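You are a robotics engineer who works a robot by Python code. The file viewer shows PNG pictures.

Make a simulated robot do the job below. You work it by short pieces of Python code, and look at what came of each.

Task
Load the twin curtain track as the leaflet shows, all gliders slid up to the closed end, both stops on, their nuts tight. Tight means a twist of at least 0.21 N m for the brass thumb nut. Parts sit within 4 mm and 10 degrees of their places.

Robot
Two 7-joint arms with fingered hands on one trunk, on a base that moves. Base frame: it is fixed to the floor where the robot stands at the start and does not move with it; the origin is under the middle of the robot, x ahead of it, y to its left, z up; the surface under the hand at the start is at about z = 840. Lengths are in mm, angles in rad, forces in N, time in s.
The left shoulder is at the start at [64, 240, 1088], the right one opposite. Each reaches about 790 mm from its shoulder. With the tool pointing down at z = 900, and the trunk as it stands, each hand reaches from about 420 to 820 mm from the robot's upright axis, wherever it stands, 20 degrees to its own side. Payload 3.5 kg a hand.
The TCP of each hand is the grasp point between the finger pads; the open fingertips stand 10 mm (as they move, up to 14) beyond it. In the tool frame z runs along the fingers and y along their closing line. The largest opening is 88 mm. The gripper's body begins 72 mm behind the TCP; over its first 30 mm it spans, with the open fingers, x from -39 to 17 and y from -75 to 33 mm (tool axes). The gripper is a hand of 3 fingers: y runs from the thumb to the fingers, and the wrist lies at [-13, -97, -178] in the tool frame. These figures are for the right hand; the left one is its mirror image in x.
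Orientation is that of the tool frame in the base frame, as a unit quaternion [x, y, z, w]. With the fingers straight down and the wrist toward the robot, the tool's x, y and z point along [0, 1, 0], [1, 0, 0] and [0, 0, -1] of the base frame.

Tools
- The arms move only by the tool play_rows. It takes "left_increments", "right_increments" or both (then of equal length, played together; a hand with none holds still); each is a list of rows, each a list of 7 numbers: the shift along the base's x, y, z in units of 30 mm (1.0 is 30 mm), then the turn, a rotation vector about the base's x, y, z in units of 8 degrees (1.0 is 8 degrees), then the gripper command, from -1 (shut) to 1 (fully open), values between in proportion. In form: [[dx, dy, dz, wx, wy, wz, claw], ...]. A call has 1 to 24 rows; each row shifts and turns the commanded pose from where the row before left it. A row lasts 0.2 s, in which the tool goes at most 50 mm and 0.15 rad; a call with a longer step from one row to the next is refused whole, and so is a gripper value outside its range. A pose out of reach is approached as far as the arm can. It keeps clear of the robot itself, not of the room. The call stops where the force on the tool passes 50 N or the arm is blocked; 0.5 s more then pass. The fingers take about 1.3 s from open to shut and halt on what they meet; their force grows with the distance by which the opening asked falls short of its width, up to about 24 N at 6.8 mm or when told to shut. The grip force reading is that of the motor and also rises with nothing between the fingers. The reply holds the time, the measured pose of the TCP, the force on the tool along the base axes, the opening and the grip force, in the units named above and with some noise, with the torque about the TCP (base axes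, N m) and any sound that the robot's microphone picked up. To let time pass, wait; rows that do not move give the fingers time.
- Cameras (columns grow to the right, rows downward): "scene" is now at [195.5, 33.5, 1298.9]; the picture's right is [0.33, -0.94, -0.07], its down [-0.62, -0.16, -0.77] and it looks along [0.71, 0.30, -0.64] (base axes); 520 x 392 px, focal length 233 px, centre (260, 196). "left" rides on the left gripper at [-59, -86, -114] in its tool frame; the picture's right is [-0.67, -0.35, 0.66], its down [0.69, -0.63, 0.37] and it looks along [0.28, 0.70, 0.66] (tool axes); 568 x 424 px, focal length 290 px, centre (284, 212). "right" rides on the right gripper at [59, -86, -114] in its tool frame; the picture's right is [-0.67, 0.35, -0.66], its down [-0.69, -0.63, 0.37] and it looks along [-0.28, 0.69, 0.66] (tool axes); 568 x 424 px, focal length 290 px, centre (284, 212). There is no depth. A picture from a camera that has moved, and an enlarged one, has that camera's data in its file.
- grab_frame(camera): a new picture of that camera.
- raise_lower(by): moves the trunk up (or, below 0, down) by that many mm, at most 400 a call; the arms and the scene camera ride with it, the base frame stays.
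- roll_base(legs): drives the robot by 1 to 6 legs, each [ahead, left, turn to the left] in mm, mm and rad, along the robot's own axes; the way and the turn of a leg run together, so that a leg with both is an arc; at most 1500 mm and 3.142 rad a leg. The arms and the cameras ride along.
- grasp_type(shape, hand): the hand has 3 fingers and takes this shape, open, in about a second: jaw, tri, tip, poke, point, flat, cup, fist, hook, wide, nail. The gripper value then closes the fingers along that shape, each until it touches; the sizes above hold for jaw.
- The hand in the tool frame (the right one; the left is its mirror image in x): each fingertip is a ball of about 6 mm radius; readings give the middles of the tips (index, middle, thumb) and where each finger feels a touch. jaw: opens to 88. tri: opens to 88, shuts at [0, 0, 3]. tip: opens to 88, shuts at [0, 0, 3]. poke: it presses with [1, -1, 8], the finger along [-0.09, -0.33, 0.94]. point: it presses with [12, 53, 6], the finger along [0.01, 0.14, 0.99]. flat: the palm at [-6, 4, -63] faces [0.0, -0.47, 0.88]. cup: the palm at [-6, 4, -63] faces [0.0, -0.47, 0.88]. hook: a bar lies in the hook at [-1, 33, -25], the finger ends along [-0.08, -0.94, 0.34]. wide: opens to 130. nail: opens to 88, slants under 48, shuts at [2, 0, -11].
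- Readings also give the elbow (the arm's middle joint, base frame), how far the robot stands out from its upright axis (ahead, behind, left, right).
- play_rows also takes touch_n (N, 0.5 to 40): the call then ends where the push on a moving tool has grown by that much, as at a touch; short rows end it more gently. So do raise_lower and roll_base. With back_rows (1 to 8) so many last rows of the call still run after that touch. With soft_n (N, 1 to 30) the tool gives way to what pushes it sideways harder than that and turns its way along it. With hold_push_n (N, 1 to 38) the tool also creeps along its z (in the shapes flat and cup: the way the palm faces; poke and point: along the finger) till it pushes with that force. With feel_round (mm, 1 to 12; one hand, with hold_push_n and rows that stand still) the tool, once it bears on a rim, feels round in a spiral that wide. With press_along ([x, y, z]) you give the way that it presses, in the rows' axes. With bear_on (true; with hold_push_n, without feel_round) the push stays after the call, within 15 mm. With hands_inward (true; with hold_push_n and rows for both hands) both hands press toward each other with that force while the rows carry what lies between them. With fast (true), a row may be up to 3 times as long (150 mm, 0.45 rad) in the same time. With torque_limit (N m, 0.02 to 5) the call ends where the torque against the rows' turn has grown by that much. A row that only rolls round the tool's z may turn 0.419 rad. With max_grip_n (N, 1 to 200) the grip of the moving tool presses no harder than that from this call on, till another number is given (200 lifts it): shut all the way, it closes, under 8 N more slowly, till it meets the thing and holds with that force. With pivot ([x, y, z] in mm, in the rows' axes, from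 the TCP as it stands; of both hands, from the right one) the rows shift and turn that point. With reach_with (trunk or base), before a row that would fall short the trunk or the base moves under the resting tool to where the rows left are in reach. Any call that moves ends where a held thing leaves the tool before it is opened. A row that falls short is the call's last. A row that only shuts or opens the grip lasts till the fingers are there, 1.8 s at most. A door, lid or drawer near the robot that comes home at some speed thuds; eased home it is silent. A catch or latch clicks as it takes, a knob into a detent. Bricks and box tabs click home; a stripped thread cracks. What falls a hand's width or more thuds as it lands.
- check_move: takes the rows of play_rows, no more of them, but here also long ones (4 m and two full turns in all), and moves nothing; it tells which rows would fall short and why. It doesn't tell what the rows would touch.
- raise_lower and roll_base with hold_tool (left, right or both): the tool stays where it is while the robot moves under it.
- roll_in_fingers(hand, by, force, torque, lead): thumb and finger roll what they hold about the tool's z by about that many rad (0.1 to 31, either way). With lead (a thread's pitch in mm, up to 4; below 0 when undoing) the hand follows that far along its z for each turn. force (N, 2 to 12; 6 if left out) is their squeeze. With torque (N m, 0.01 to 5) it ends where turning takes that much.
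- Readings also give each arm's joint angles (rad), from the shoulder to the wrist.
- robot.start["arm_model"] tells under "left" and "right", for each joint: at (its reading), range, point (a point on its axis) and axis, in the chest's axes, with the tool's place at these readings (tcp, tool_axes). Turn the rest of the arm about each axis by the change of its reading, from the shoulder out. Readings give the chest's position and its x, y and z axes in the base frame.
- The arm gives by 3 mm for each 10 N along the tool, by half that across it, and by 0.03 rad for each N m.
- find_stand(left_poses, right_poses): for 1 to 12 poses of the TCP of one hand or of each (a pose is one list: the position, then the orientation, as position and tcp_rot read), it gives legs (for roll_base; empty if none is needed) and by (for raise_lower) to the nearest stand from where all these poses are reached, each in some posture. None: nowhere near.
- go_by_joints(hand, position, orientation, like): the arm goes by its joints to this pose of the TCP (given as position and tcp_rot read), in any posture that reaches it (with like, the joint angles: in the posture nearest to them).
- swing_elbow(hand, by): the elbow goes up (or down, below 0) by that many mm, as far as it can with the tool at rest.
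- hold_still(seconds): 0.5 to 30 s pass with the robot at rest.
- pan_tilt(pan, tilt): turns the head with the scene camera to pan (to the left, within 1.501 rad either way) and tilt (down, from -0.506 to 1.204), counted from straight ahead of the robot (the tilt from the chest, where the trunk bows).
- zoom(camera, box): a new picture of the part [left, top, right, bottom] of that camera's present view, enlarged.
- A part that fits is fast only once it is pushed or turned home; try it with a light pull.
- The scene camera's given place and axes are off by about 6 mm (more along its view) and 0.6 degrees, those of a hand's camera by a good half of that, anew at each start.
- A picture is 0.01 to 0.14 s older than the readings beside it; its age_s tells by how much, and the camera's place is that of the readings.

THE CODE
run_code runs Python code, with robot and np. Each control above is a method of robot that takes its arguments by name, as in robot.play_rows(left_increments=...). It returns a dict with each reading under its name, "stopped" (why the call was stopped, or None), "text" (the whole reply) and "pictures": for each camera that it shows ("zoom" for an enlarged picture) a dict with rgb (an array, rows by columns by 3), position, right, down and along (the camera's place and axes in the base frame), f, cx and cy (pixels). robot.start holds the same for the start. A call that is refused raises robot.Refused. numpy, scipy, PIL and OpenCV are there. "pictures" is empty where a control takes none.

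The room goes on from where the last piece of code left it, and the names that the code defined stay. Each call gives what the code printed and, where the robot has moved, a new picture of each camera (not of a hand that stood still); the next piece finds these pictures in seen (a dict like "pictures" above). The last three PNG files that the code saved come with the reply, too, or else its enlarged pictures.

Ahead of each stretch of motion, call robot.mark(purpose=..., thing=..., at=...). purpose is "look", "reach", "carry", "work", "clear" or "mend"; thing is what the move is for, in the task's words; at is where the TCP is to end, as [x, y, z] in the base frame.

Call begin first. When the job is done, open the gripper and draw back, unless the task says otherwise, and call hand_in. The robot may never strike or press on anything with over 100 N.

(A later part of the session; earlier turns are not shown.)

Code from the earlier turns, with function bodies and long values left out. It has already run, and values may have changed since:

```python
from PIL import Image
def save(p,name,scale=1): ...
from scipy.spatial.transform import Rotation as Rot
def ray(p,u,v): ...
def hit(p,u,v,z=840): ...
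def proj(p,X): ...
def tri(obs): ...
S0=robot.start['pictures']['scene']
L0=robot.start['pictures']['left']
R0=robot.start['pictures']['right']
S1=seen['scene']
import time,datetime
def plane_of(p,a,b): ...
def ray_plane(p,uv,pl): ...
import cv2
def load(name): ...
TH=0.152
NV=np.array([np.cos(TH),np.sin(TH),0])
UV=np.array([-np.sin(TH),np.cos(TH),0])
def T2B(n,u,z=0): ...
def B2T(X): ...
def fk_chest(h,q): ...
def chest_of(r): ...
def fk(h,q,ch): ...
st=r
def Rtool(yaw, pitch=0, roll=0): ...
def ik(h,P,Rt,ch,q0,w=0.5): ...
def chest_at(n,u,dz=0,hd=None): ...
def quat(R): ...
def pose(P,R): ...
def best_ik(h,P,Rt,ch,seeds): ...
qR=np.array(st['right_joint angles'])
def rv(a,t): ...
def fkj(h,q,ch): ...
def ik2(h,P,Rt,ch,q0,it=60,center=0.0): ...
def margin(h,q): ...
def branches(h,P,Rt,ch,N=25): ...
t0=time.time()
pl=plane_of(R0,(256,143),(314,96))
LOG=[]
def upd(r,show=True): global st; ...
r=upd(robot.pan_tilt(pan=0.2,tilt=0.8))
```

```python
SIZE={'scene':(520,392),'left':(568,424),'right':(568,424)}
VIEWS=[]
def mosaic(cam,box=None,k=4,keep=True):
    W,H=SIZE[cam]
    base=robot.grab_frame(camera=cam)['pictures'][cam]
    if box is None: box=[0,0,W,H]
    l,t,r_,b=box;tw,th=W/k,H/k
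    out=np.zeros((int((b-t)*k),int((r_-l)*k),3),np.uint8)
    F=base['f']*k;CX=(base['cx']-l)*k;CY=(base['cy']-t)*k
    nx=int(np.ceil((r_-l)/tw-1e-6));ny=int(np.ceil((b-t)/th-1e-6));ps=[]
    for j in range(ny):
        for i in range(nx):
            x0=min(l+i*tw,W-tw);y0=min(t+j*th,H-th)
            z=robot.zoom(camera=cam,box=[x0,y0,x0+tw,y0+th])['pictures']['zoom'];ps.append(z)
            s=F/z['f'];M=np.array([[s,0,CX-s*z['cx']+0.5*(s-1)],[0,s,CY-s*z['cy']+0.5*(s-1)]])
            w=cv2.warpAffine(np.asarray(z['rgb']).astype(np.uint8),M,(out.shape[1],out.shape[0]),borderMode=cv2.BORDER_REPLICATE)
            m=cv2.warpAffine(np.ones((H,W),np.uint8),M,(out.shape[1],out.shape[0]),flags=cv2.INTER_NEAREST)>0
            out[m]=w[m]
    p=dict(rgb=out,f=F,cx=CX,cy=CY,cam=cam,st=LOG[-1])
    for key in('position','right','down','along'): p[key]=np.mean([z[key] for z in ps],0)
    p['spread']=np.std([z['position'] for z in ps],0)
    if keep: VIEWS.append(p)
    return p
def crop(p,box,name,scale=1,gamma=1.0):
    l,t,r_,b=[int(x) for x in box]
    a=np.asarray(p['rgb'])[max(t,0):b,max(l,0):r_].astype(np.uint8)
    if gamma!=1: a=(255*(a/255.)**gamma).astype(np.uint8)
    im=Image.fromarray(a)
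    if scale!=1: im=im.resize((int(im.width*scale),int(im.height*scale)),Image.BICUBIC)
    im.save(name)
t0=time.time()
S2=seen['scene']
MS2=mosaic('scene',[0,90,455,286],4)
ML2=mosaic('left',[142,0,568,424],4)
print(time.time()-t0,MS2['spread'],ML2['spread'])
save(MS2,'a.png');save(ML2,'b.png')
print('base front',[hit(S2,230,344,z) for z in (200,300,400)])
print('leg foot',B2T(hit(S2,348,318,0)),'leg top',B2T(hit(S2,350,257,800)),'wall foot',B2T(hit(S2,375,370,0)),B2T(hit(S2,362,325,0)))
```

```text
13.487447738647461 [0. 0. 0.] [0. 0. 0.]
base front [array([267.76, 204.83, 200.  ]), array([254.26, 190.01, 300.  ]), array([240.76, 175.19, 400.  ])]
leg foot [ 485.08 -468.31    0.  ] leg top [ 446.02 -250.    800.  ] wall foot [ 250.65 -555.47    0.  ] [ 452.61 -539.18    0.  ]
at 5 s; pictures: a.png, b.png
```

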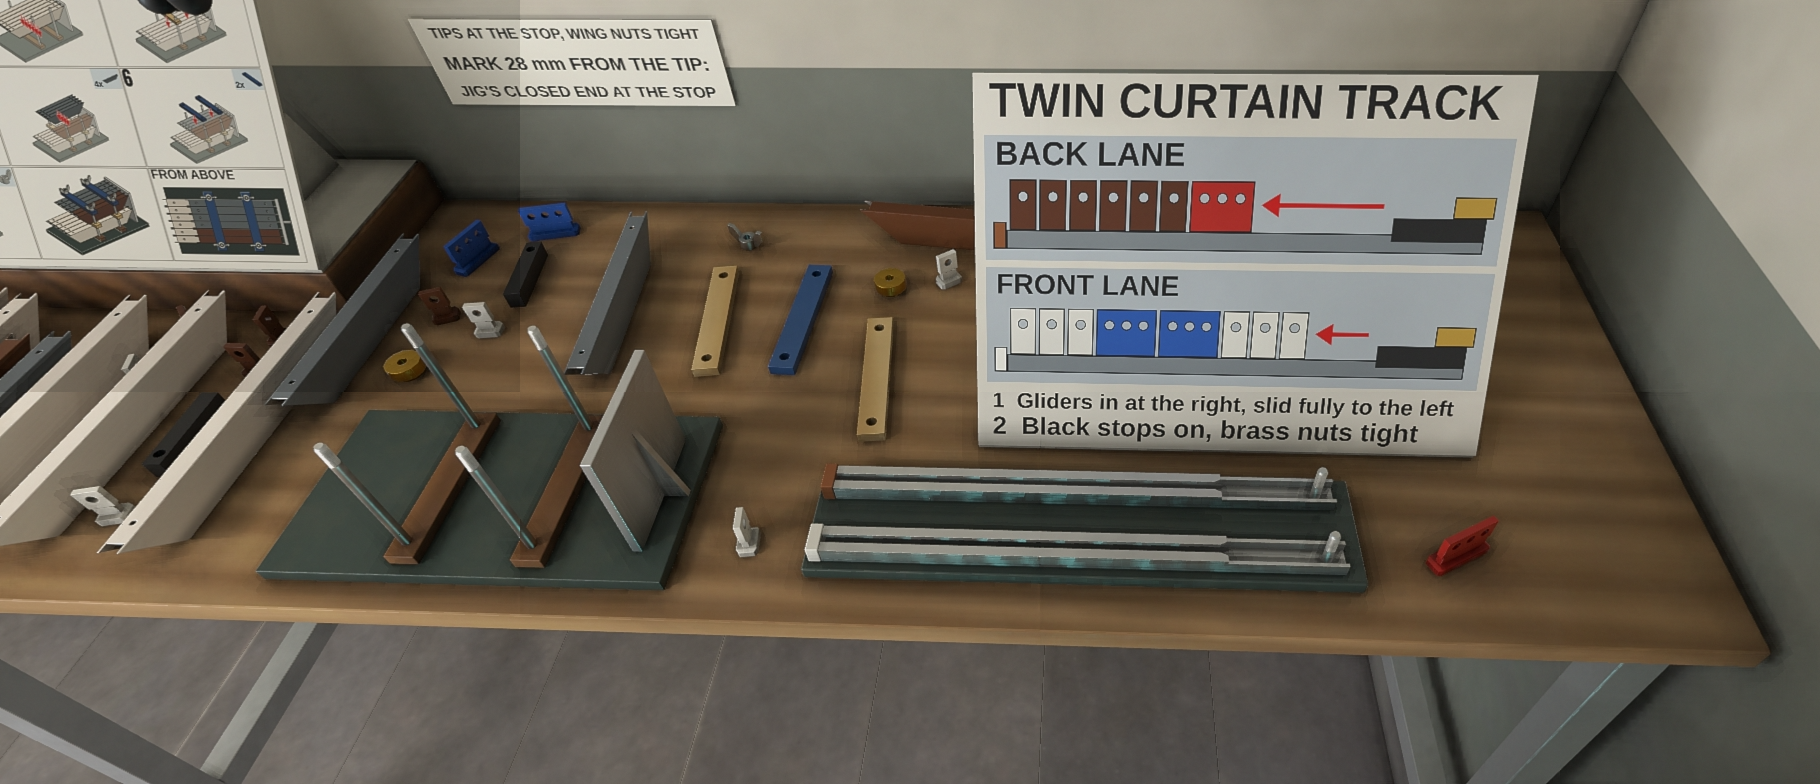

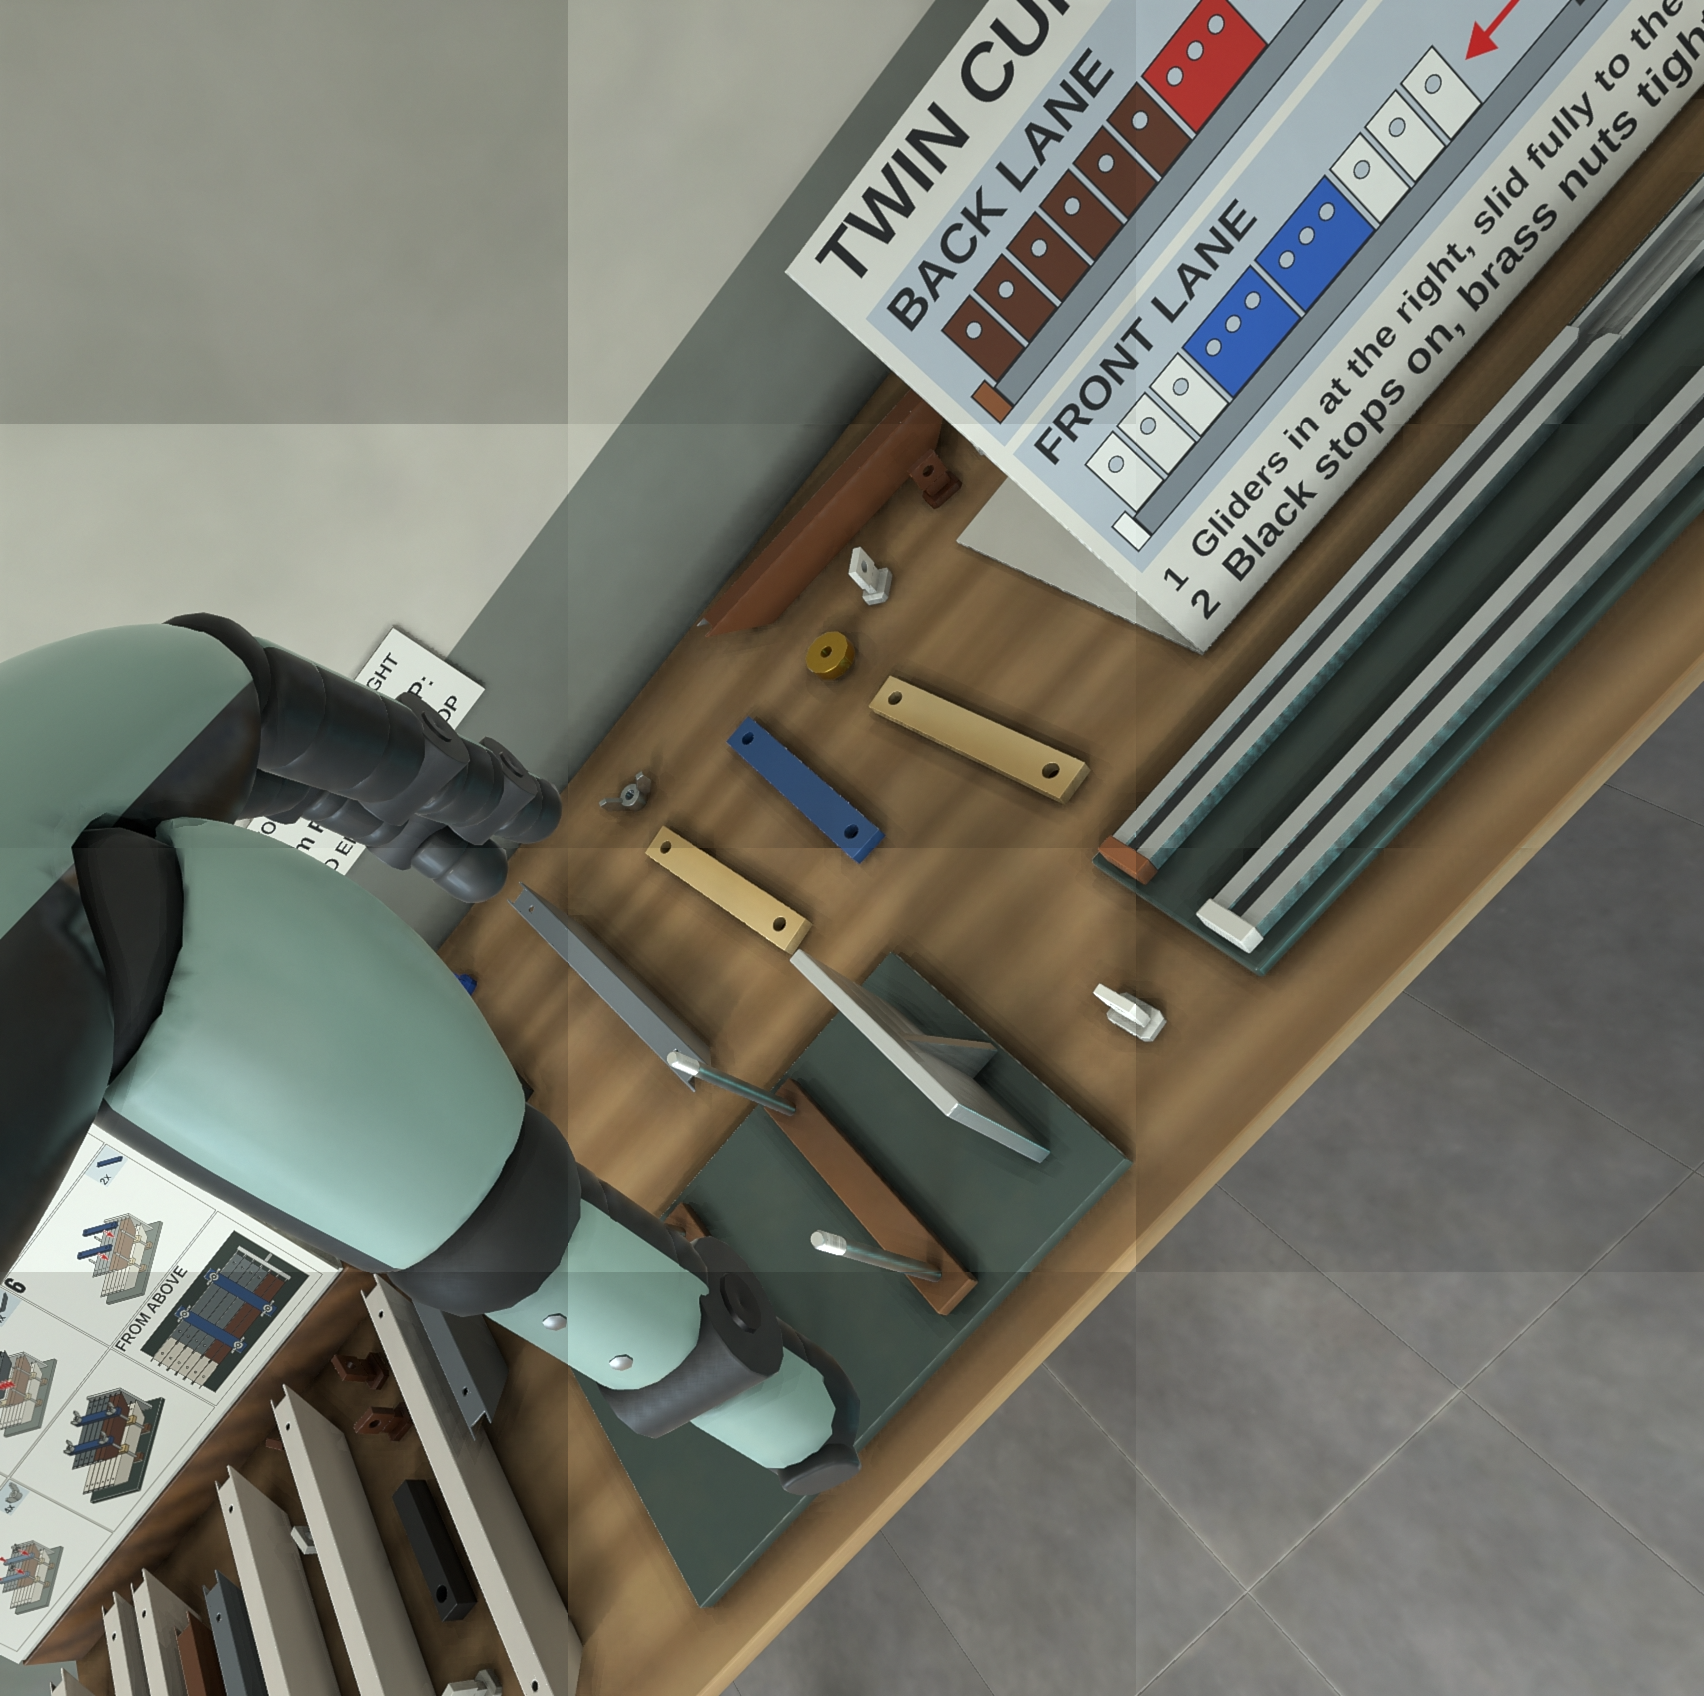

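```python
pairs=dict(bar1far=((879,328),(894,698)),bar1near=((871,421),(1050,771)),bluefar=((818,273),(747,738)),bluenear=((783,356),(851,831)),tan2far=((723,275),(665,847)),tan2near=((706,357),(779,923)),nut1=((889,278),(826,652)),W2hole=((947,265),(863,568)),leafTL=((973,73),(786,272)),leafBL=((979,447),(1202,652)),jigfar=((637,351),(791,958)),jignear=((581,464),(949,1114)),post_fr=((533,329),(672,1056)),post_nr=((462,449),(817,1238)),jigFR=((661,583),(1131,1160)),jigFL=((257,571),(702,1607)),secttip=((862,206),(700,625)),W1top=((739,513),(1103,993)),frontcap=((806,543),(1242,935)),liptip=((1221,478),(1581,330)))
for k,(a,b) in pairs.items():
    X,e=tri([(MS2,*a),(ML2,*b)]);print(k,B2T(X),np.round(e[0],1))
def chest_at(n,u,hd=None):
    hd=TH if hd is None else hd
    Rz=Rot.from_euler('z',hd).as_matrix()
    return T2B(n,u)+Rz@np.array([-11.6,2.2,1255.6]),Rz@np.array([[0.999,0,-0.0449],[0,1,0],[0.0449,0,0.999]]).T
QN=np.array([0.8,0.4,-0.8,1.8,0.7,-1.7,1.5])
for n0,u0 in[(170,-50),(170,-120),(140,-120),(200,-120)]:
    ch=chest_at(n0,u0);print('stand',n0,u0)
    for nm,P,R in [('W1',T2B(516,265,875),Rtool(TH-np.pi/2)),('W1hi',T2B(516,265,1000),Rtool(TH-np.pi/2)),('loadF',T2B(500,-150,885),Rtool(TH)),('loadFhi',T2B(500,-150,1000),Rtool(TH)),('loadB',T2B(560,-150,885),Rtool(TH)),('W2',T2B(839,146,875),Rtool(TH))]:
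        q,e,pts=ik2('left',P,R,ch,QN,it=90,center=1.0);print('  ',nm,q,round(e,1),round(margin('left',q),2),B2T(pts[3]))
```

```text
bar1far [776.91 201.97 830.59] 0.3
bar1near [651.86 188.66 831.81] 0.7
bluefar [861.79 281.64 828.  ] 0.8
bluenear [730.2  286.61 834.39] 0.0
tan2far [853.2  380.4  830.33] 0.2
tan2near [727.93 361.55 832.5 ] 0.2
nut1 [844.6  201.73 838.15] 0.6
W2hole [858.87 142.03 846.46] 0.1
leafTL [ 779.07   92.05 1097.9 ] 1.8
leafBL [634.37  89.34 821.97] 0.0
jigfar [621.39 354.96 943.98] 0.8
jignear [501.64 353.63 947.42] 0.3
post_fr [624.16 432.82 962.79] 1.3
post_nr [500.55 432.54 961.84] 0.8
jigFR [475.26 324.13 832.87] 0.5
jigFL [477.85 658.47 823.94] 0.0
secttip [928.93 239.43 869.24] 1.7
W1top [529.42 270.29 855.79] 0.4
frontcap [499.37 209.54 859.39] 0.9
liptip [ 585.67 -117.48  845.19] 3.4
stand 170 -50
   W1 [ 0.22  1.13 -0.49  1.74  2.11 -1.36 -0.95] 0.0 0.75 [ 265.86  455.   1122.52]
   W1hi [ 0.23  1.25 -0.22  1.94  2.33 -1.62 -0.64] 0.0 0.54 [ 263.66  472.   1162.22]
   loadF [ 0.55 -0.05 -1.14  1.71  0.57 -2.16  2.01] 0.0 0.36 [349.25 137.07 996.7 ]
   loadFhi [ 0.49 -0.28 -0.9   1.89  0.66 -2.62  1.94] 0.0 0.12 [ 321.4    75.48 1002.88]
   loadB [ 0.82  0.03 -1.18  1.56  0.74 -1.99  2.06] 0.0 0.44 [ 414.51  145.14 1042.4 ]
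   W2 [ 1.04  0.41 -0.85  0.7   0.93 -0.92  0.79] 0.0 0.67 [ 476.    239.99 1124.62]
stand 170 -120
   W1 [ 0.12  1.03 -0.2   1.57  2.19 -1.69 -1.01] 0.0 0.67 [ 244.97  374.98 1096.85]
   W1hi [ 0.13  1.24 -0.05  1.77  2.45 -1.82 -0.74] 0.0 0.41 [ 245.07  404.2  1158.36]
   loadF [ 0.31  0.06 -0.98  1.94  0.4  -2.1   1.72] 0.0 0.46 [291.44 109.56 967.16]
   loadFhi [ 0.29 -0.23 -0.8   2.12  0.51 -2.56  1.63] 0.0 0.17 [278.74  28.15 978.51]
   loadB [ 0.56  0.15 -0.99  1.79  0.59 -2.01  1.81] 0.0 0.55 [364.16 125.01 999.89]
   W2 [ 1.    0.51 -0.8   0.69  1.04 -0.87  0.6 ] 0.0 0.66 [ 467.94  203.73 1126.19]
stand 140 -120
   W1 [ 0.23  0.97 -0.21  1.45  2.18 -1.77 -1.  ] 0.0 0.68 [ 243.4   362.14 1087.65]
   W1hi [ 0.27  1.19 -0.13  1.66  2.44 -1.87 -0.73] 0.0 0.42 [ 244.44  395.84 1152.17]
   loadF [ 0.44  0.1  -0.98  1.87  0.5  -2.07  1.77] 0.0 0.5 [299.07 117.81 981.26]
   loadFhi [ 0.41 -0.17 -0.74  2.05  0.64 -2.55  1.7 ] 0.0 0.23 [285.63  42.31 986.77]
   loadB [ 0.67  0.18 -1.01  1.7   0.65 -1.93  1.82] 0.0 0.58 [ 363.78  128.97 1020.5 ]
   W2 [ 1.18  0.57 -1.56  0.62  1.59 -0.59  0.63] 20.6 0.59 [ 463.52  129.49 1151.81]
stand 200 -120
   W1 [ 0.01  1.09 -0.19  1.67  2.2  -1.6  -1.05] 0.0 0.67 [ 248.19  386.39 1110.5 ]
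   W1hi [-0.02  1.27  0.05  1.87  2.45 -1.77 -0.77] 0.0 0.41 [ 245.57  409.94 1165.96]
   loadF [ 0.19  0.02 -1.01  2.    0.29 -2.11  1.66] 0.0 0.42 [283.66 102.2  958.26]
   loadFhi [ 0.16 -0.27 -0.88  2.18  0.38 -2.55  1.56] 0.0 0.13 [273.29  18.46 974.22]
   loadB [ 0.44  0.1  -0.98  1.87  0.5  -2.07  1.77] 0.0 0.5 [359.07 117.81 981.26]
   W2 [ 0.88  0.62 -0.79  0.98  0.97 -0.97  0.78] 0.0 0.95 [ 472.91  240.95 1110.66]
at 5 s; pictures: none, as the robot has not moved
```

```python
def base_to(n,u,hd=None,**kw):
    hd=TH if hd is None else hd
    x,y,h=st['robot x, y, heading'];d=T2B(n,u)[:2]-np.array([x,y]);dt=hd-h
    a=h+dt/2;c,s=np.cos(a),np.sin(a);k=1 if abs(dt)<1e-4 else (dt/2)/np.sin(dt/2)
    leg=[float(k*(c*d[0]+s*d[1])),float(k*(-s*d[0]+c*d[1])),float(dt)]
    r=upd(robot.roll_base(legs=[leg],**kw))
    x,y,h=r['robot x, y, heading'];print('base',B2T([x,y,0])[:2],round(h,3),'out',r['stands out'])
    return r
def cur(h,s=None):
    s=st if s is None else s
    return np.array(s[h+'_position'],float),Rot.from_quat(s[h+'_tcp_rot']).as_matrix()
def brief(h):
    P,R=cur(h);e=Rot.from_matrix(Rtool(TH).T@R).as_euler('ZXY')
    print(h,'T',B2T(P),'yaw/pitch/roll',np.degrees([-e[0],e[1],e[2]]),'w',st[h+'_width'],'gf',st[h+'_grasp_force'],'F',B2T(st[h+'_ft_force']),'q',np.array(st[h+'_joint angles']),'elb',B2T(st[h+'_elbow']))
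robot.mark(purpose='reach',thing='white glider beside the track',at=[470,340,870])
r=base_to(170,-50)
brief('left');brief('right')
```

```text
base [173.91 -48.19] 0.153 out [685.0, 262.0, 603.0, 430.0]
left T [ 482.85  322.81 1323.4 ] yaw/pitch/roll [ 0.05 -0.07 -0.09] w 87.9 gf 0.0 F [-0.31  1.26  0.  ] q [-0.34  1.75  1.22  2.09  2.48 -2.01  1.3 ] elb [ 199.88  483.92 1335.7 ]
right T [ 797.28 -411.56 1278.6 ] yaw/pitch/roll [0.21 0.24 0.1 ] w 87.5 gf 0.0 F [ 1.25 -0.39  0.4 ] q [1.64 0.21 1.1  1.1  1.7  2.18 1.74] elb [ 520.34 -271.82 1293.  ]
at 8 s; pictures: scene, right, left
```

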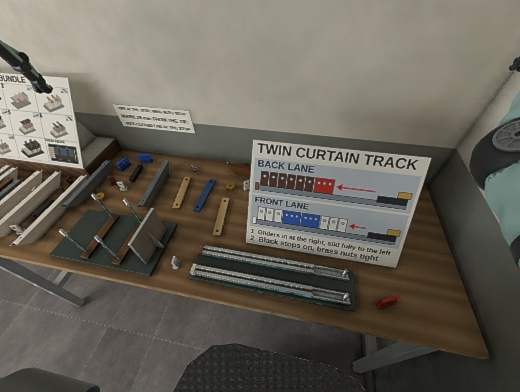

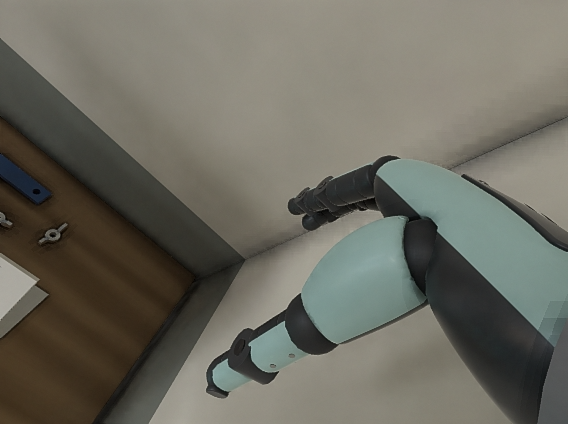

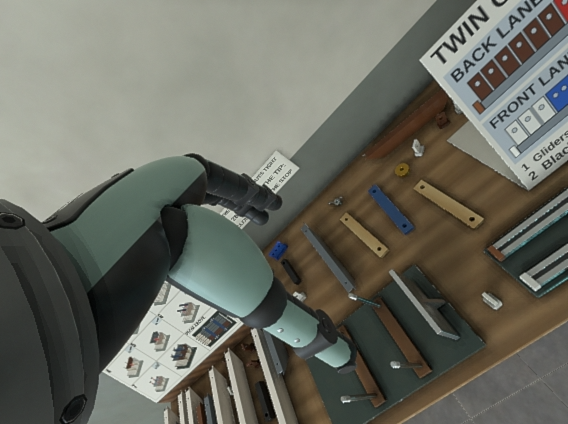

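```python
MS3=mosaic('scene',[0,98,520,343],4)
ML3=mosaic('left',[142,0,568,424],4)
MR3=mosaic('right',[0,106,284,424],4)
save(MS3,'a.png');save(ML3,'b.png');save(MR3,'c.png',0.6)
```

```text
at 8 s; pictures: b.png, c.png
```

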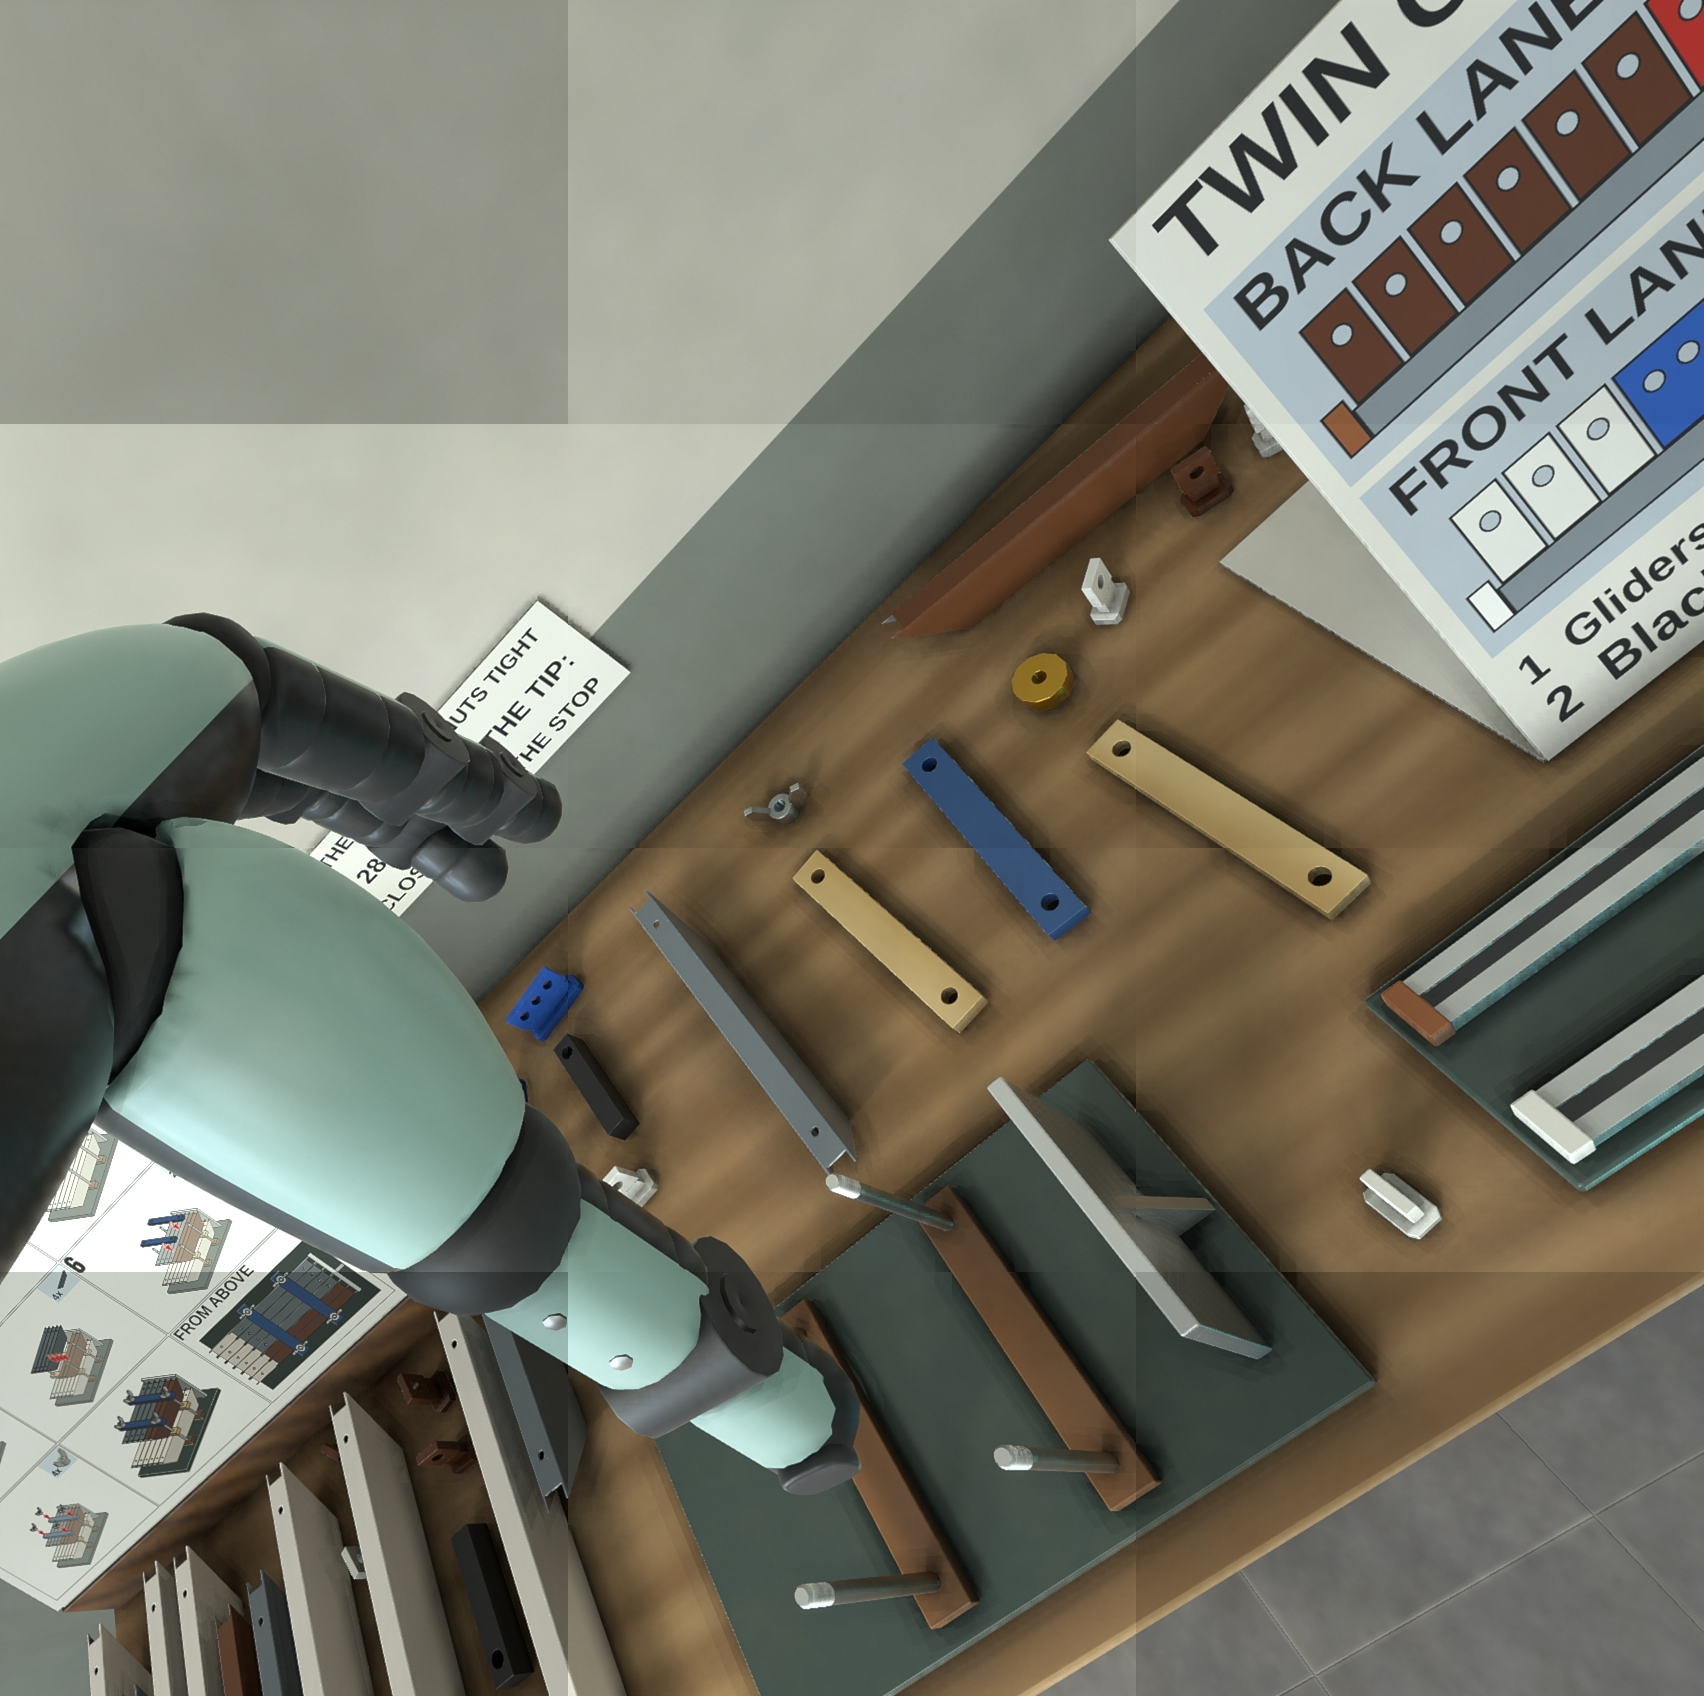

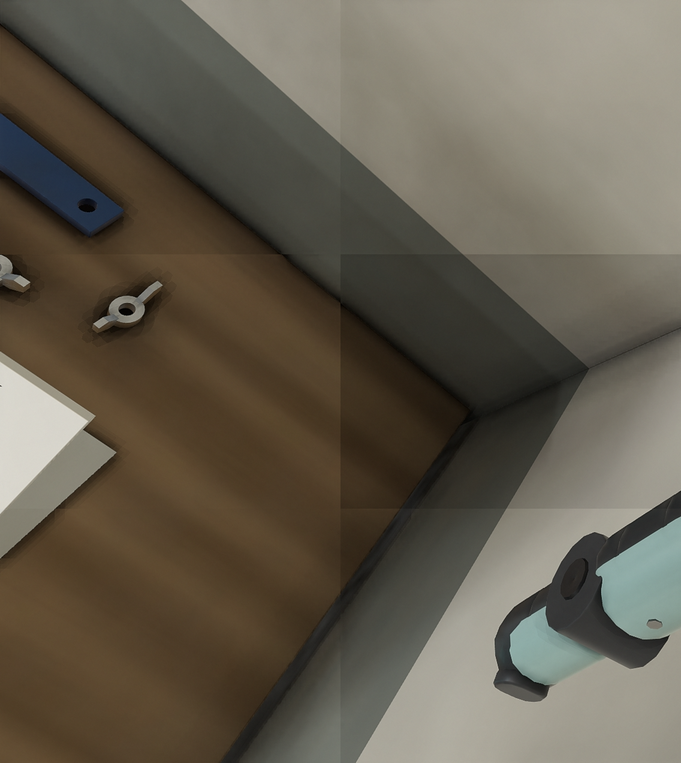

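```python
CAL={c:np.zeros(6) for c in SIZE}
def Rcam(p): 
    R=np.array([p['right'],p['down'],p['along']]).T
    U,_,Vt=np.linalg.svd(R);return U@Vt
def corrected(p,cal=None,dv=None):
    c=CAL[p['cam']] if cal is None else cal
    if dv is None: dv=p.get('dv',np.zeros(6))
    c=c+dv
    R=Rcam(p);R2=R@Rot.from_rotvec(c[3:]*1e-3).as_matrix()
    q=dict(p);q['position']=p['position']+R@c[:3];q['right'],q['down'],q['along']=R2.T
    return q
C=corrected
def projN(p,X):
    d=np.asarray(X,float)-p['position'];zz=d@p['along']
    return np.stack([p['cx']+p['f']*(d@p['right'])/zz,p['cy']+p['f']*(d@p['down'])/zz],-1),zz
def ortho(p,O,ex,ey,w,h,res):
    xs,ys=np.meshgrid((np.arange(int(w/res))+.5)*res,(np.arange(int(h/res))+.5)*res)
    X=O+xs[...,None]*ex+ys[...,None]*ey
    uv,zz=projN(p,X);uv=(uv-0.5).astype(np.float32);uv[zz<10]=-100
    img=np.asarray(p['rgb']).astype(np.uint8)
    return cv2.remap(img,uv[...,0],uv[...,1],cv2.INTER_LINEAR)
# leaflet plane
TL=T2B(779,92,1098);BL=T2B(634,89,822);ey=(BL-TL)/np.linalg.norm(BL-TL)
PLANES={'leaf':dict(O=TL+10*UV-10*ey,ex=-UV,ey=ey,w=440,h=330,res=0.5),
        'tab':dict(O=T2B(960,420,831),ex=-UV,ey=-NV,w=330,h=340,res=0.4)}
def auto_tracks(views,pl,N=120,half=18,srch=45,thr=0.85):
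    ims=[cv2.cvtColor(ortho(C(v),**pl),cv2.COLOR_RGB2GRAY).astype(np.float32) for v in views]
    ims=[cv2.GaussianBlur(i,(0,0),1.2) for i in ims]
    ref=ims[0];m=cv2.erode((ref>1).astype(np.uint8),np.ones((2*half+5,2*half+5),np.uint8))
    pts=cv2.goodFeaturesToTrack(ref,N,0.03,20,mask=m,blockSize=11)
    tr=[]
    for x,y in pts[:,0].astype(int):
        if x<half or y<half or x+half>=ref.shape[1] or y+half>=ref.shape[0]:continue
        T=ref[y-half:y+half+1,x-half:x+half+1];obs=[]
        for v,im in zip(views,ims):
            x0,y0=max(x-half-srch,0),max(y-half-srch,0);S=im[y0:y+half+srch+1,x0:x+half+srch+1]
            rr=cv2.matchTemplate(S,T,cv2.TM_CCOEFF_NORMED);_,mx,_,(a,b)=cv2.minMaxLoc(rr)
            if mx<thr or a==0 or b==0 or a==rr.shape[1]-1 or b==rr.shape[0]-1:continue
            r2=rr.copy();r2[max(b-8,0):b+9,max(a-8,0):a+9]=-1
            if r2.max()>mx-0.08:continue
            if S[b:b+2*half+1,a:a+2*half+1].min()<1:continue
            da=0.5*(rr[b,a-1]-rr[b,a+1])/(rr[b,a-1]-2*mx+rr[b,a+1]);db=0.5*(rr[b-1,a]-rr[b+1,a])/(rr[b-1,a]-2*mx+rr[b+1,a])
            X=pl['O']+(x0+a+da+half+.5)*pl['res']*pl['ex']+(y0+b+db+half+.5)*pl['res']*pl['ey']
            obs.append((v,*proj(C(v),X)))
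        if len(obs)>=2:tr.append(obs)
    return tr
for p,c in((S0,'scene'),(S1,'scene'),(L0,'left'),(R0,'right')): p['cam']=c
ZZ={}
for n,c in(('002','scene'),('003','scene'),('004','scene'),('008','left'),('010','left'),('015','scene')):
    ZZ[n]=load(n+'_zoom');ZZ[n]['cam']=c
V=[MS2,MS3,ML2,ML3,ZZ['002'],ZZ['008']]
trL=auto_tracks(V,PLANES['leaf']);trT=auto_tracks([ML3,ML2,MS2,MS3,ZZ['004'],ZZ['008'],ZZ['015']],PLANES['tab'])
print(len(trL),len(trT),[sum(any(o[0] is v for o in t) for t in trL+trT) for v in V])
save(MS3,'a.png',0.9)
```

```text
114 31 [130, 132, 112, 74, 112, 20]
at 8 s; pictures: a.png
```

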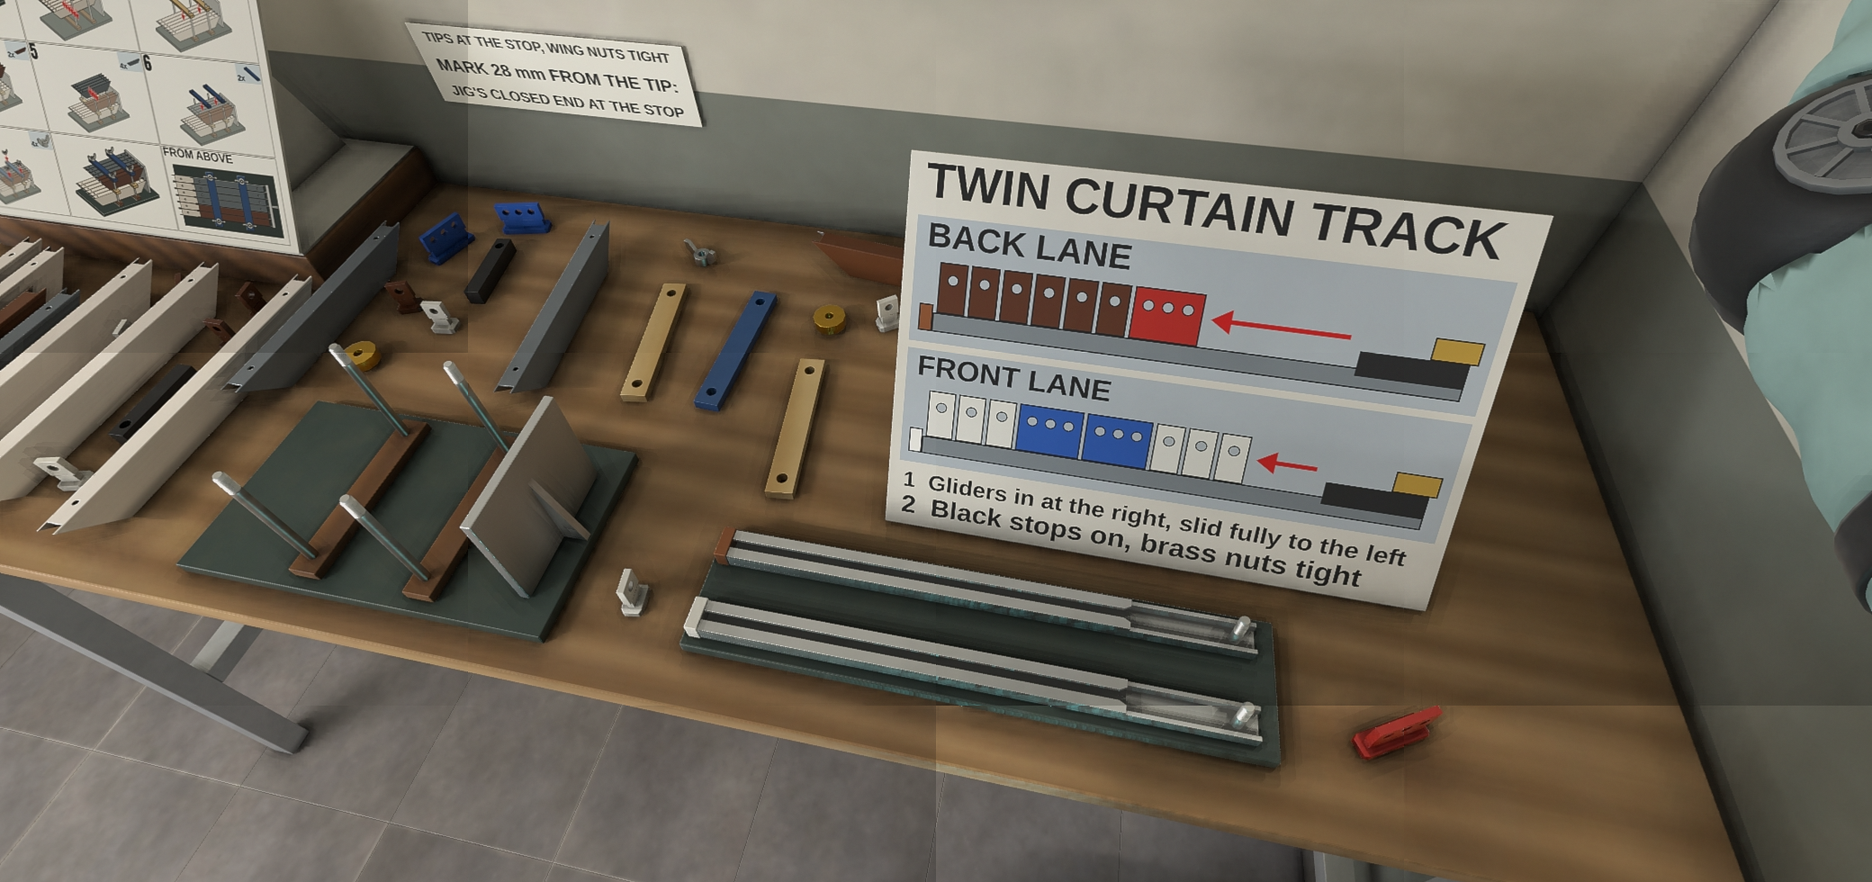

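```python
from scipy.sparse import lil_matrix
PRI={'scene':np.array([4,4,7,8,8,8.]),'left':np.array([2.2,2.2,4,4.5,4.5,4.5]),'right':np.array([2.2,2.2,4,4.5,4.5,4.5])}
DVP={'scene':np.array([.7,.7,.7,1.2,1.2,1.2]),'left':np.array([.4,.4,.4,1.8,1.8,1.8]),'right':np.array([.4,.4,.4,1.8,1.8,1.8])}
def vkey(v): return (v['cam'],)+tuple(np.round(v['position'],1))
DV={}
def ba(tracks,extra=None,sig=0.8e-3,verbose=True):
    cams=list(CAL);keys={};vs={}
    for t in tracks:
        for o in t: keys.setdefault(vkey(o[0]),len(keys));vs.setdefault(vkey(o[0]),o[0])
    K=list(keys);nk=len(K)
    Rn=np.array([Rcam(vs[k]) for k in K]);Pn=np.array([vs[k]['position'] for k in K]);ci=np.array([cams.index(k[0]) for k in K])
    oi=[];ok=[];uv=[]
    for i,t in enumerate(tracks):
        for v,a,b in t: oi.append(i);ok.append(keys[vkey(v)]);uv.append([(a-v['cx'])/v['f'],(b-v['cy'])/v['f']])
    oi=np.array(oi);ok=np.array(ok);uv=np.array(uv)
    X=np.array([tri([(C(v),a,b) for v,a,b in t])[0] for t in tracks])
    c=np.array([CAL[k] for k in cams]);dv=np.array([DV.get(k,np.zeros(6)) for k in K])
    def res(c,dv,X):
        d=c[ci]+dv;R=Rn@Rot.from_rotvec(d[:,3:]*1e-3).as_matrix();P=Pn+np.einsum('kij,kj->ki',Rn,d[:,:3])
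        Y=np.einsum('nij,ni->nj',R[ok],X[oi]-P[ok]);return (Y[:,:2]/Y[:,2:]-uv)/sig
    npar=18+6*nk
    for it in range(12):
        r=res(c,dv,X);e=np.linalg.norm(r,axis=1);w=1/(1+(e/1.5)**2) if it>1 else 1/np.maximum(1,e/3)
        Jd=np.stack([(res(c,dv+np.eye(6)[j]*1e-3,X)-r)/1e-3 for j in range(6)],-1)
        Jx=np.stack([(res(c,dv,X+np.eye(3)[j]*1e-3)-r)/1e-3 for j in range(3)],-1)
        H=np.zeros((npar,npar));g=np.zeros(npar);sol=[]
        for i in range(len(tracks)):
            ii=np.where(oi==i)[0];A=np.zeros((2*len(ii),npar));sw=np.repeat(np.sqrt(w[ii]),2)
            for m,n_ in enumerate(ii):
                A[2*m:2*m+2,6*ci[ok[n_]]:6*ci[ok[n_]]+6]=Jd[n_];A[2*m:2*m+2,18+6*ok[n_]:24+6*ok[n_]]=Jd[n_]
            A*=sw[:,None];B=Jx[ii].reshape(-1,3)*sw[:,None];rr=r[ii].ravel()*sw
            Bi=np.linalg.inv(B.T@B+1e-6*np.eye(3));Pm=np.eye(len(rr))-B@Bi@B.T
            H+=A.T@Pm@A;g+=A.T@Pm@rr;sol.append((Bi@B.T,A,rr))
        pw=1/np.r_[np.concatenate([PRI[k] for k in cams]),np.concatenate([DVP[k[0]] for k in K])]**2
        x=np.r_[c.ravel(),dv.ravel()];H+=np.diag(pw);g+=pw*x
        if extra:
            r0=extra(dict(zip(cams,c)));Je=np.zeros((len(r0),npar))
            for j in range(18):
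                c2=c.copy().ravel();c2[j]+=1e-3;Je[:,j]=(extra(dict(zip(cams,c2.reshape(3,6))))-r0)/1e-3
            H+=Je.T@Je;g+=Je.T@r0
        dx=-np.linalg.solve(H,g)
        for i,(M,A,rr) in enumerate(sol): X[i]-=M@(rr+A@dx)
        c=c+dx[:18].reshape(3,6);dv=dv+dx[18:].reshape(-1,6)
    sd=np.sqrt(np.diag(np.linalg.inv(H)))
    for i,k in enumerate(cams):
        CAL[k]=c[i]
        if verbose:print(k,c[i],'+-',sd[6*i:6*i+6])
    for k,d in zip(K,dv): DV[k]=d
    e=np.linalg.norm(res(c,dv,X),axis=1)
    if verbose:print('median err (mrad)',np.median(e)*sig*1e3,'n',len(e),'dv rms',np.sqrt((dv**2).mean(0)))
    return X
def corrected(p,usedv=True):
    c=CAL[p['cam']]+(DV.get(vkey(p),np.zeros(6)) if usedv else 0)
    R=Rcam(p);R2=R@Rot.from_rotvec(c[3:]*1e-3).as_matrix()
    q=dict(p);q['position']=p['position']+R@c[:3];q['right'],q['down'],q['along']=R2.T
    return q
C=corrected
TR=trL+trT
X=ba(TR)
for k,(a,b) in pairs.items():
    Xp,e=tri([(C(MS2),*a),(C(ML2),*b)]);print(k,B2T(Xp),np.round(e[0],1))
```

```text
scene [ 1.81 -0.32  3.87 -1.78 -7.91  6.32] +- [1.86 2.06 1.97 2.37 2.88 2.17]
left [-0.31  0.46 -4.35  1.07  6.12 -2.66] +- [1.69 1.71 1.95 2.75 2.57 2.27]
right [0. 0. 0. 0. 0. 0.] +- [2.2 2.2 4.  4.5 4.5 4.5]
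median err (mrad) 0.07493276745938368 n 602 dv rms [0.1  0.06 0.18 0.34 0.52 0.35]
bar1far [755.36 199.99 850.53] 0.5
bar1near [634.74 187.14 851.47] 0.1
bluefar [836.78 276.98 848.7 ] 0.2
bluenear [710.39 282.01 854.38] 0.4
tan2far [827.68 372.19 852.04] 0.3
tan2near [707.67 354.37 853.42] 0.3
nut1 [820.8  199.72 857.74] 0.3
W2hole [834.61 141.9  865.57] 1.3
leafTL [ 765.59   92.12 1104.38] 0.2
leafBL [616.99  90.96 842.72] 1.0
jigfar [608.07 349.25 957.81] 0.5
jignear [491.69 348.13 961.13] 0.2
post_fr [610.52 424.88 976.75] 0.6
post_nr [490.37 424.77 976.02] 0.0
jigFR [464.03 318.65 852.98] 0.7
jigFL [463.44 636.77 852.74] 0.0
secttip [902.93 236.2  887.34] 2.4
W1top [516.93 266.48 874.16] 0.4
frontcap [487.77 207.46 877.43] 0.8
liptip [ 568.22 -108.34  867.06] 1.3
at 8 s; pictures: none, as the robot has not moved
```

```python
def zoom_at(cam,X,k=6,keep=True):
    W,H=SIZE[cam];b=robot.grab_frame(camera=cam)['pictures'][cam];b['cam']=cam
    u,v=proj(C(b),X);w,h=W/k,H/k
    l=float(np.clip(u-w/2,0,W-w));t=float(np.clip(v-h/2,0,H-h))
    z=robot.zoom(camera=cam,box=[l,t,l+w,t+h])['pictures']['zoom'];z['cam']=cam;z['st']=LOG[-1]
    return z
zW1L=zoom_at('left',T2B(515,265,858));zW1S=zoom_at('scene',T2B(515,265,858));zBay=zoom_at('scene',T2B(530,-150,865))
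save(zW1L,'a.png',2);save(zW1S,'b.png',2);save(zBay,'c.png',2)
```

```text
at 8 s; pictures: a.png, b.png, c.png
```

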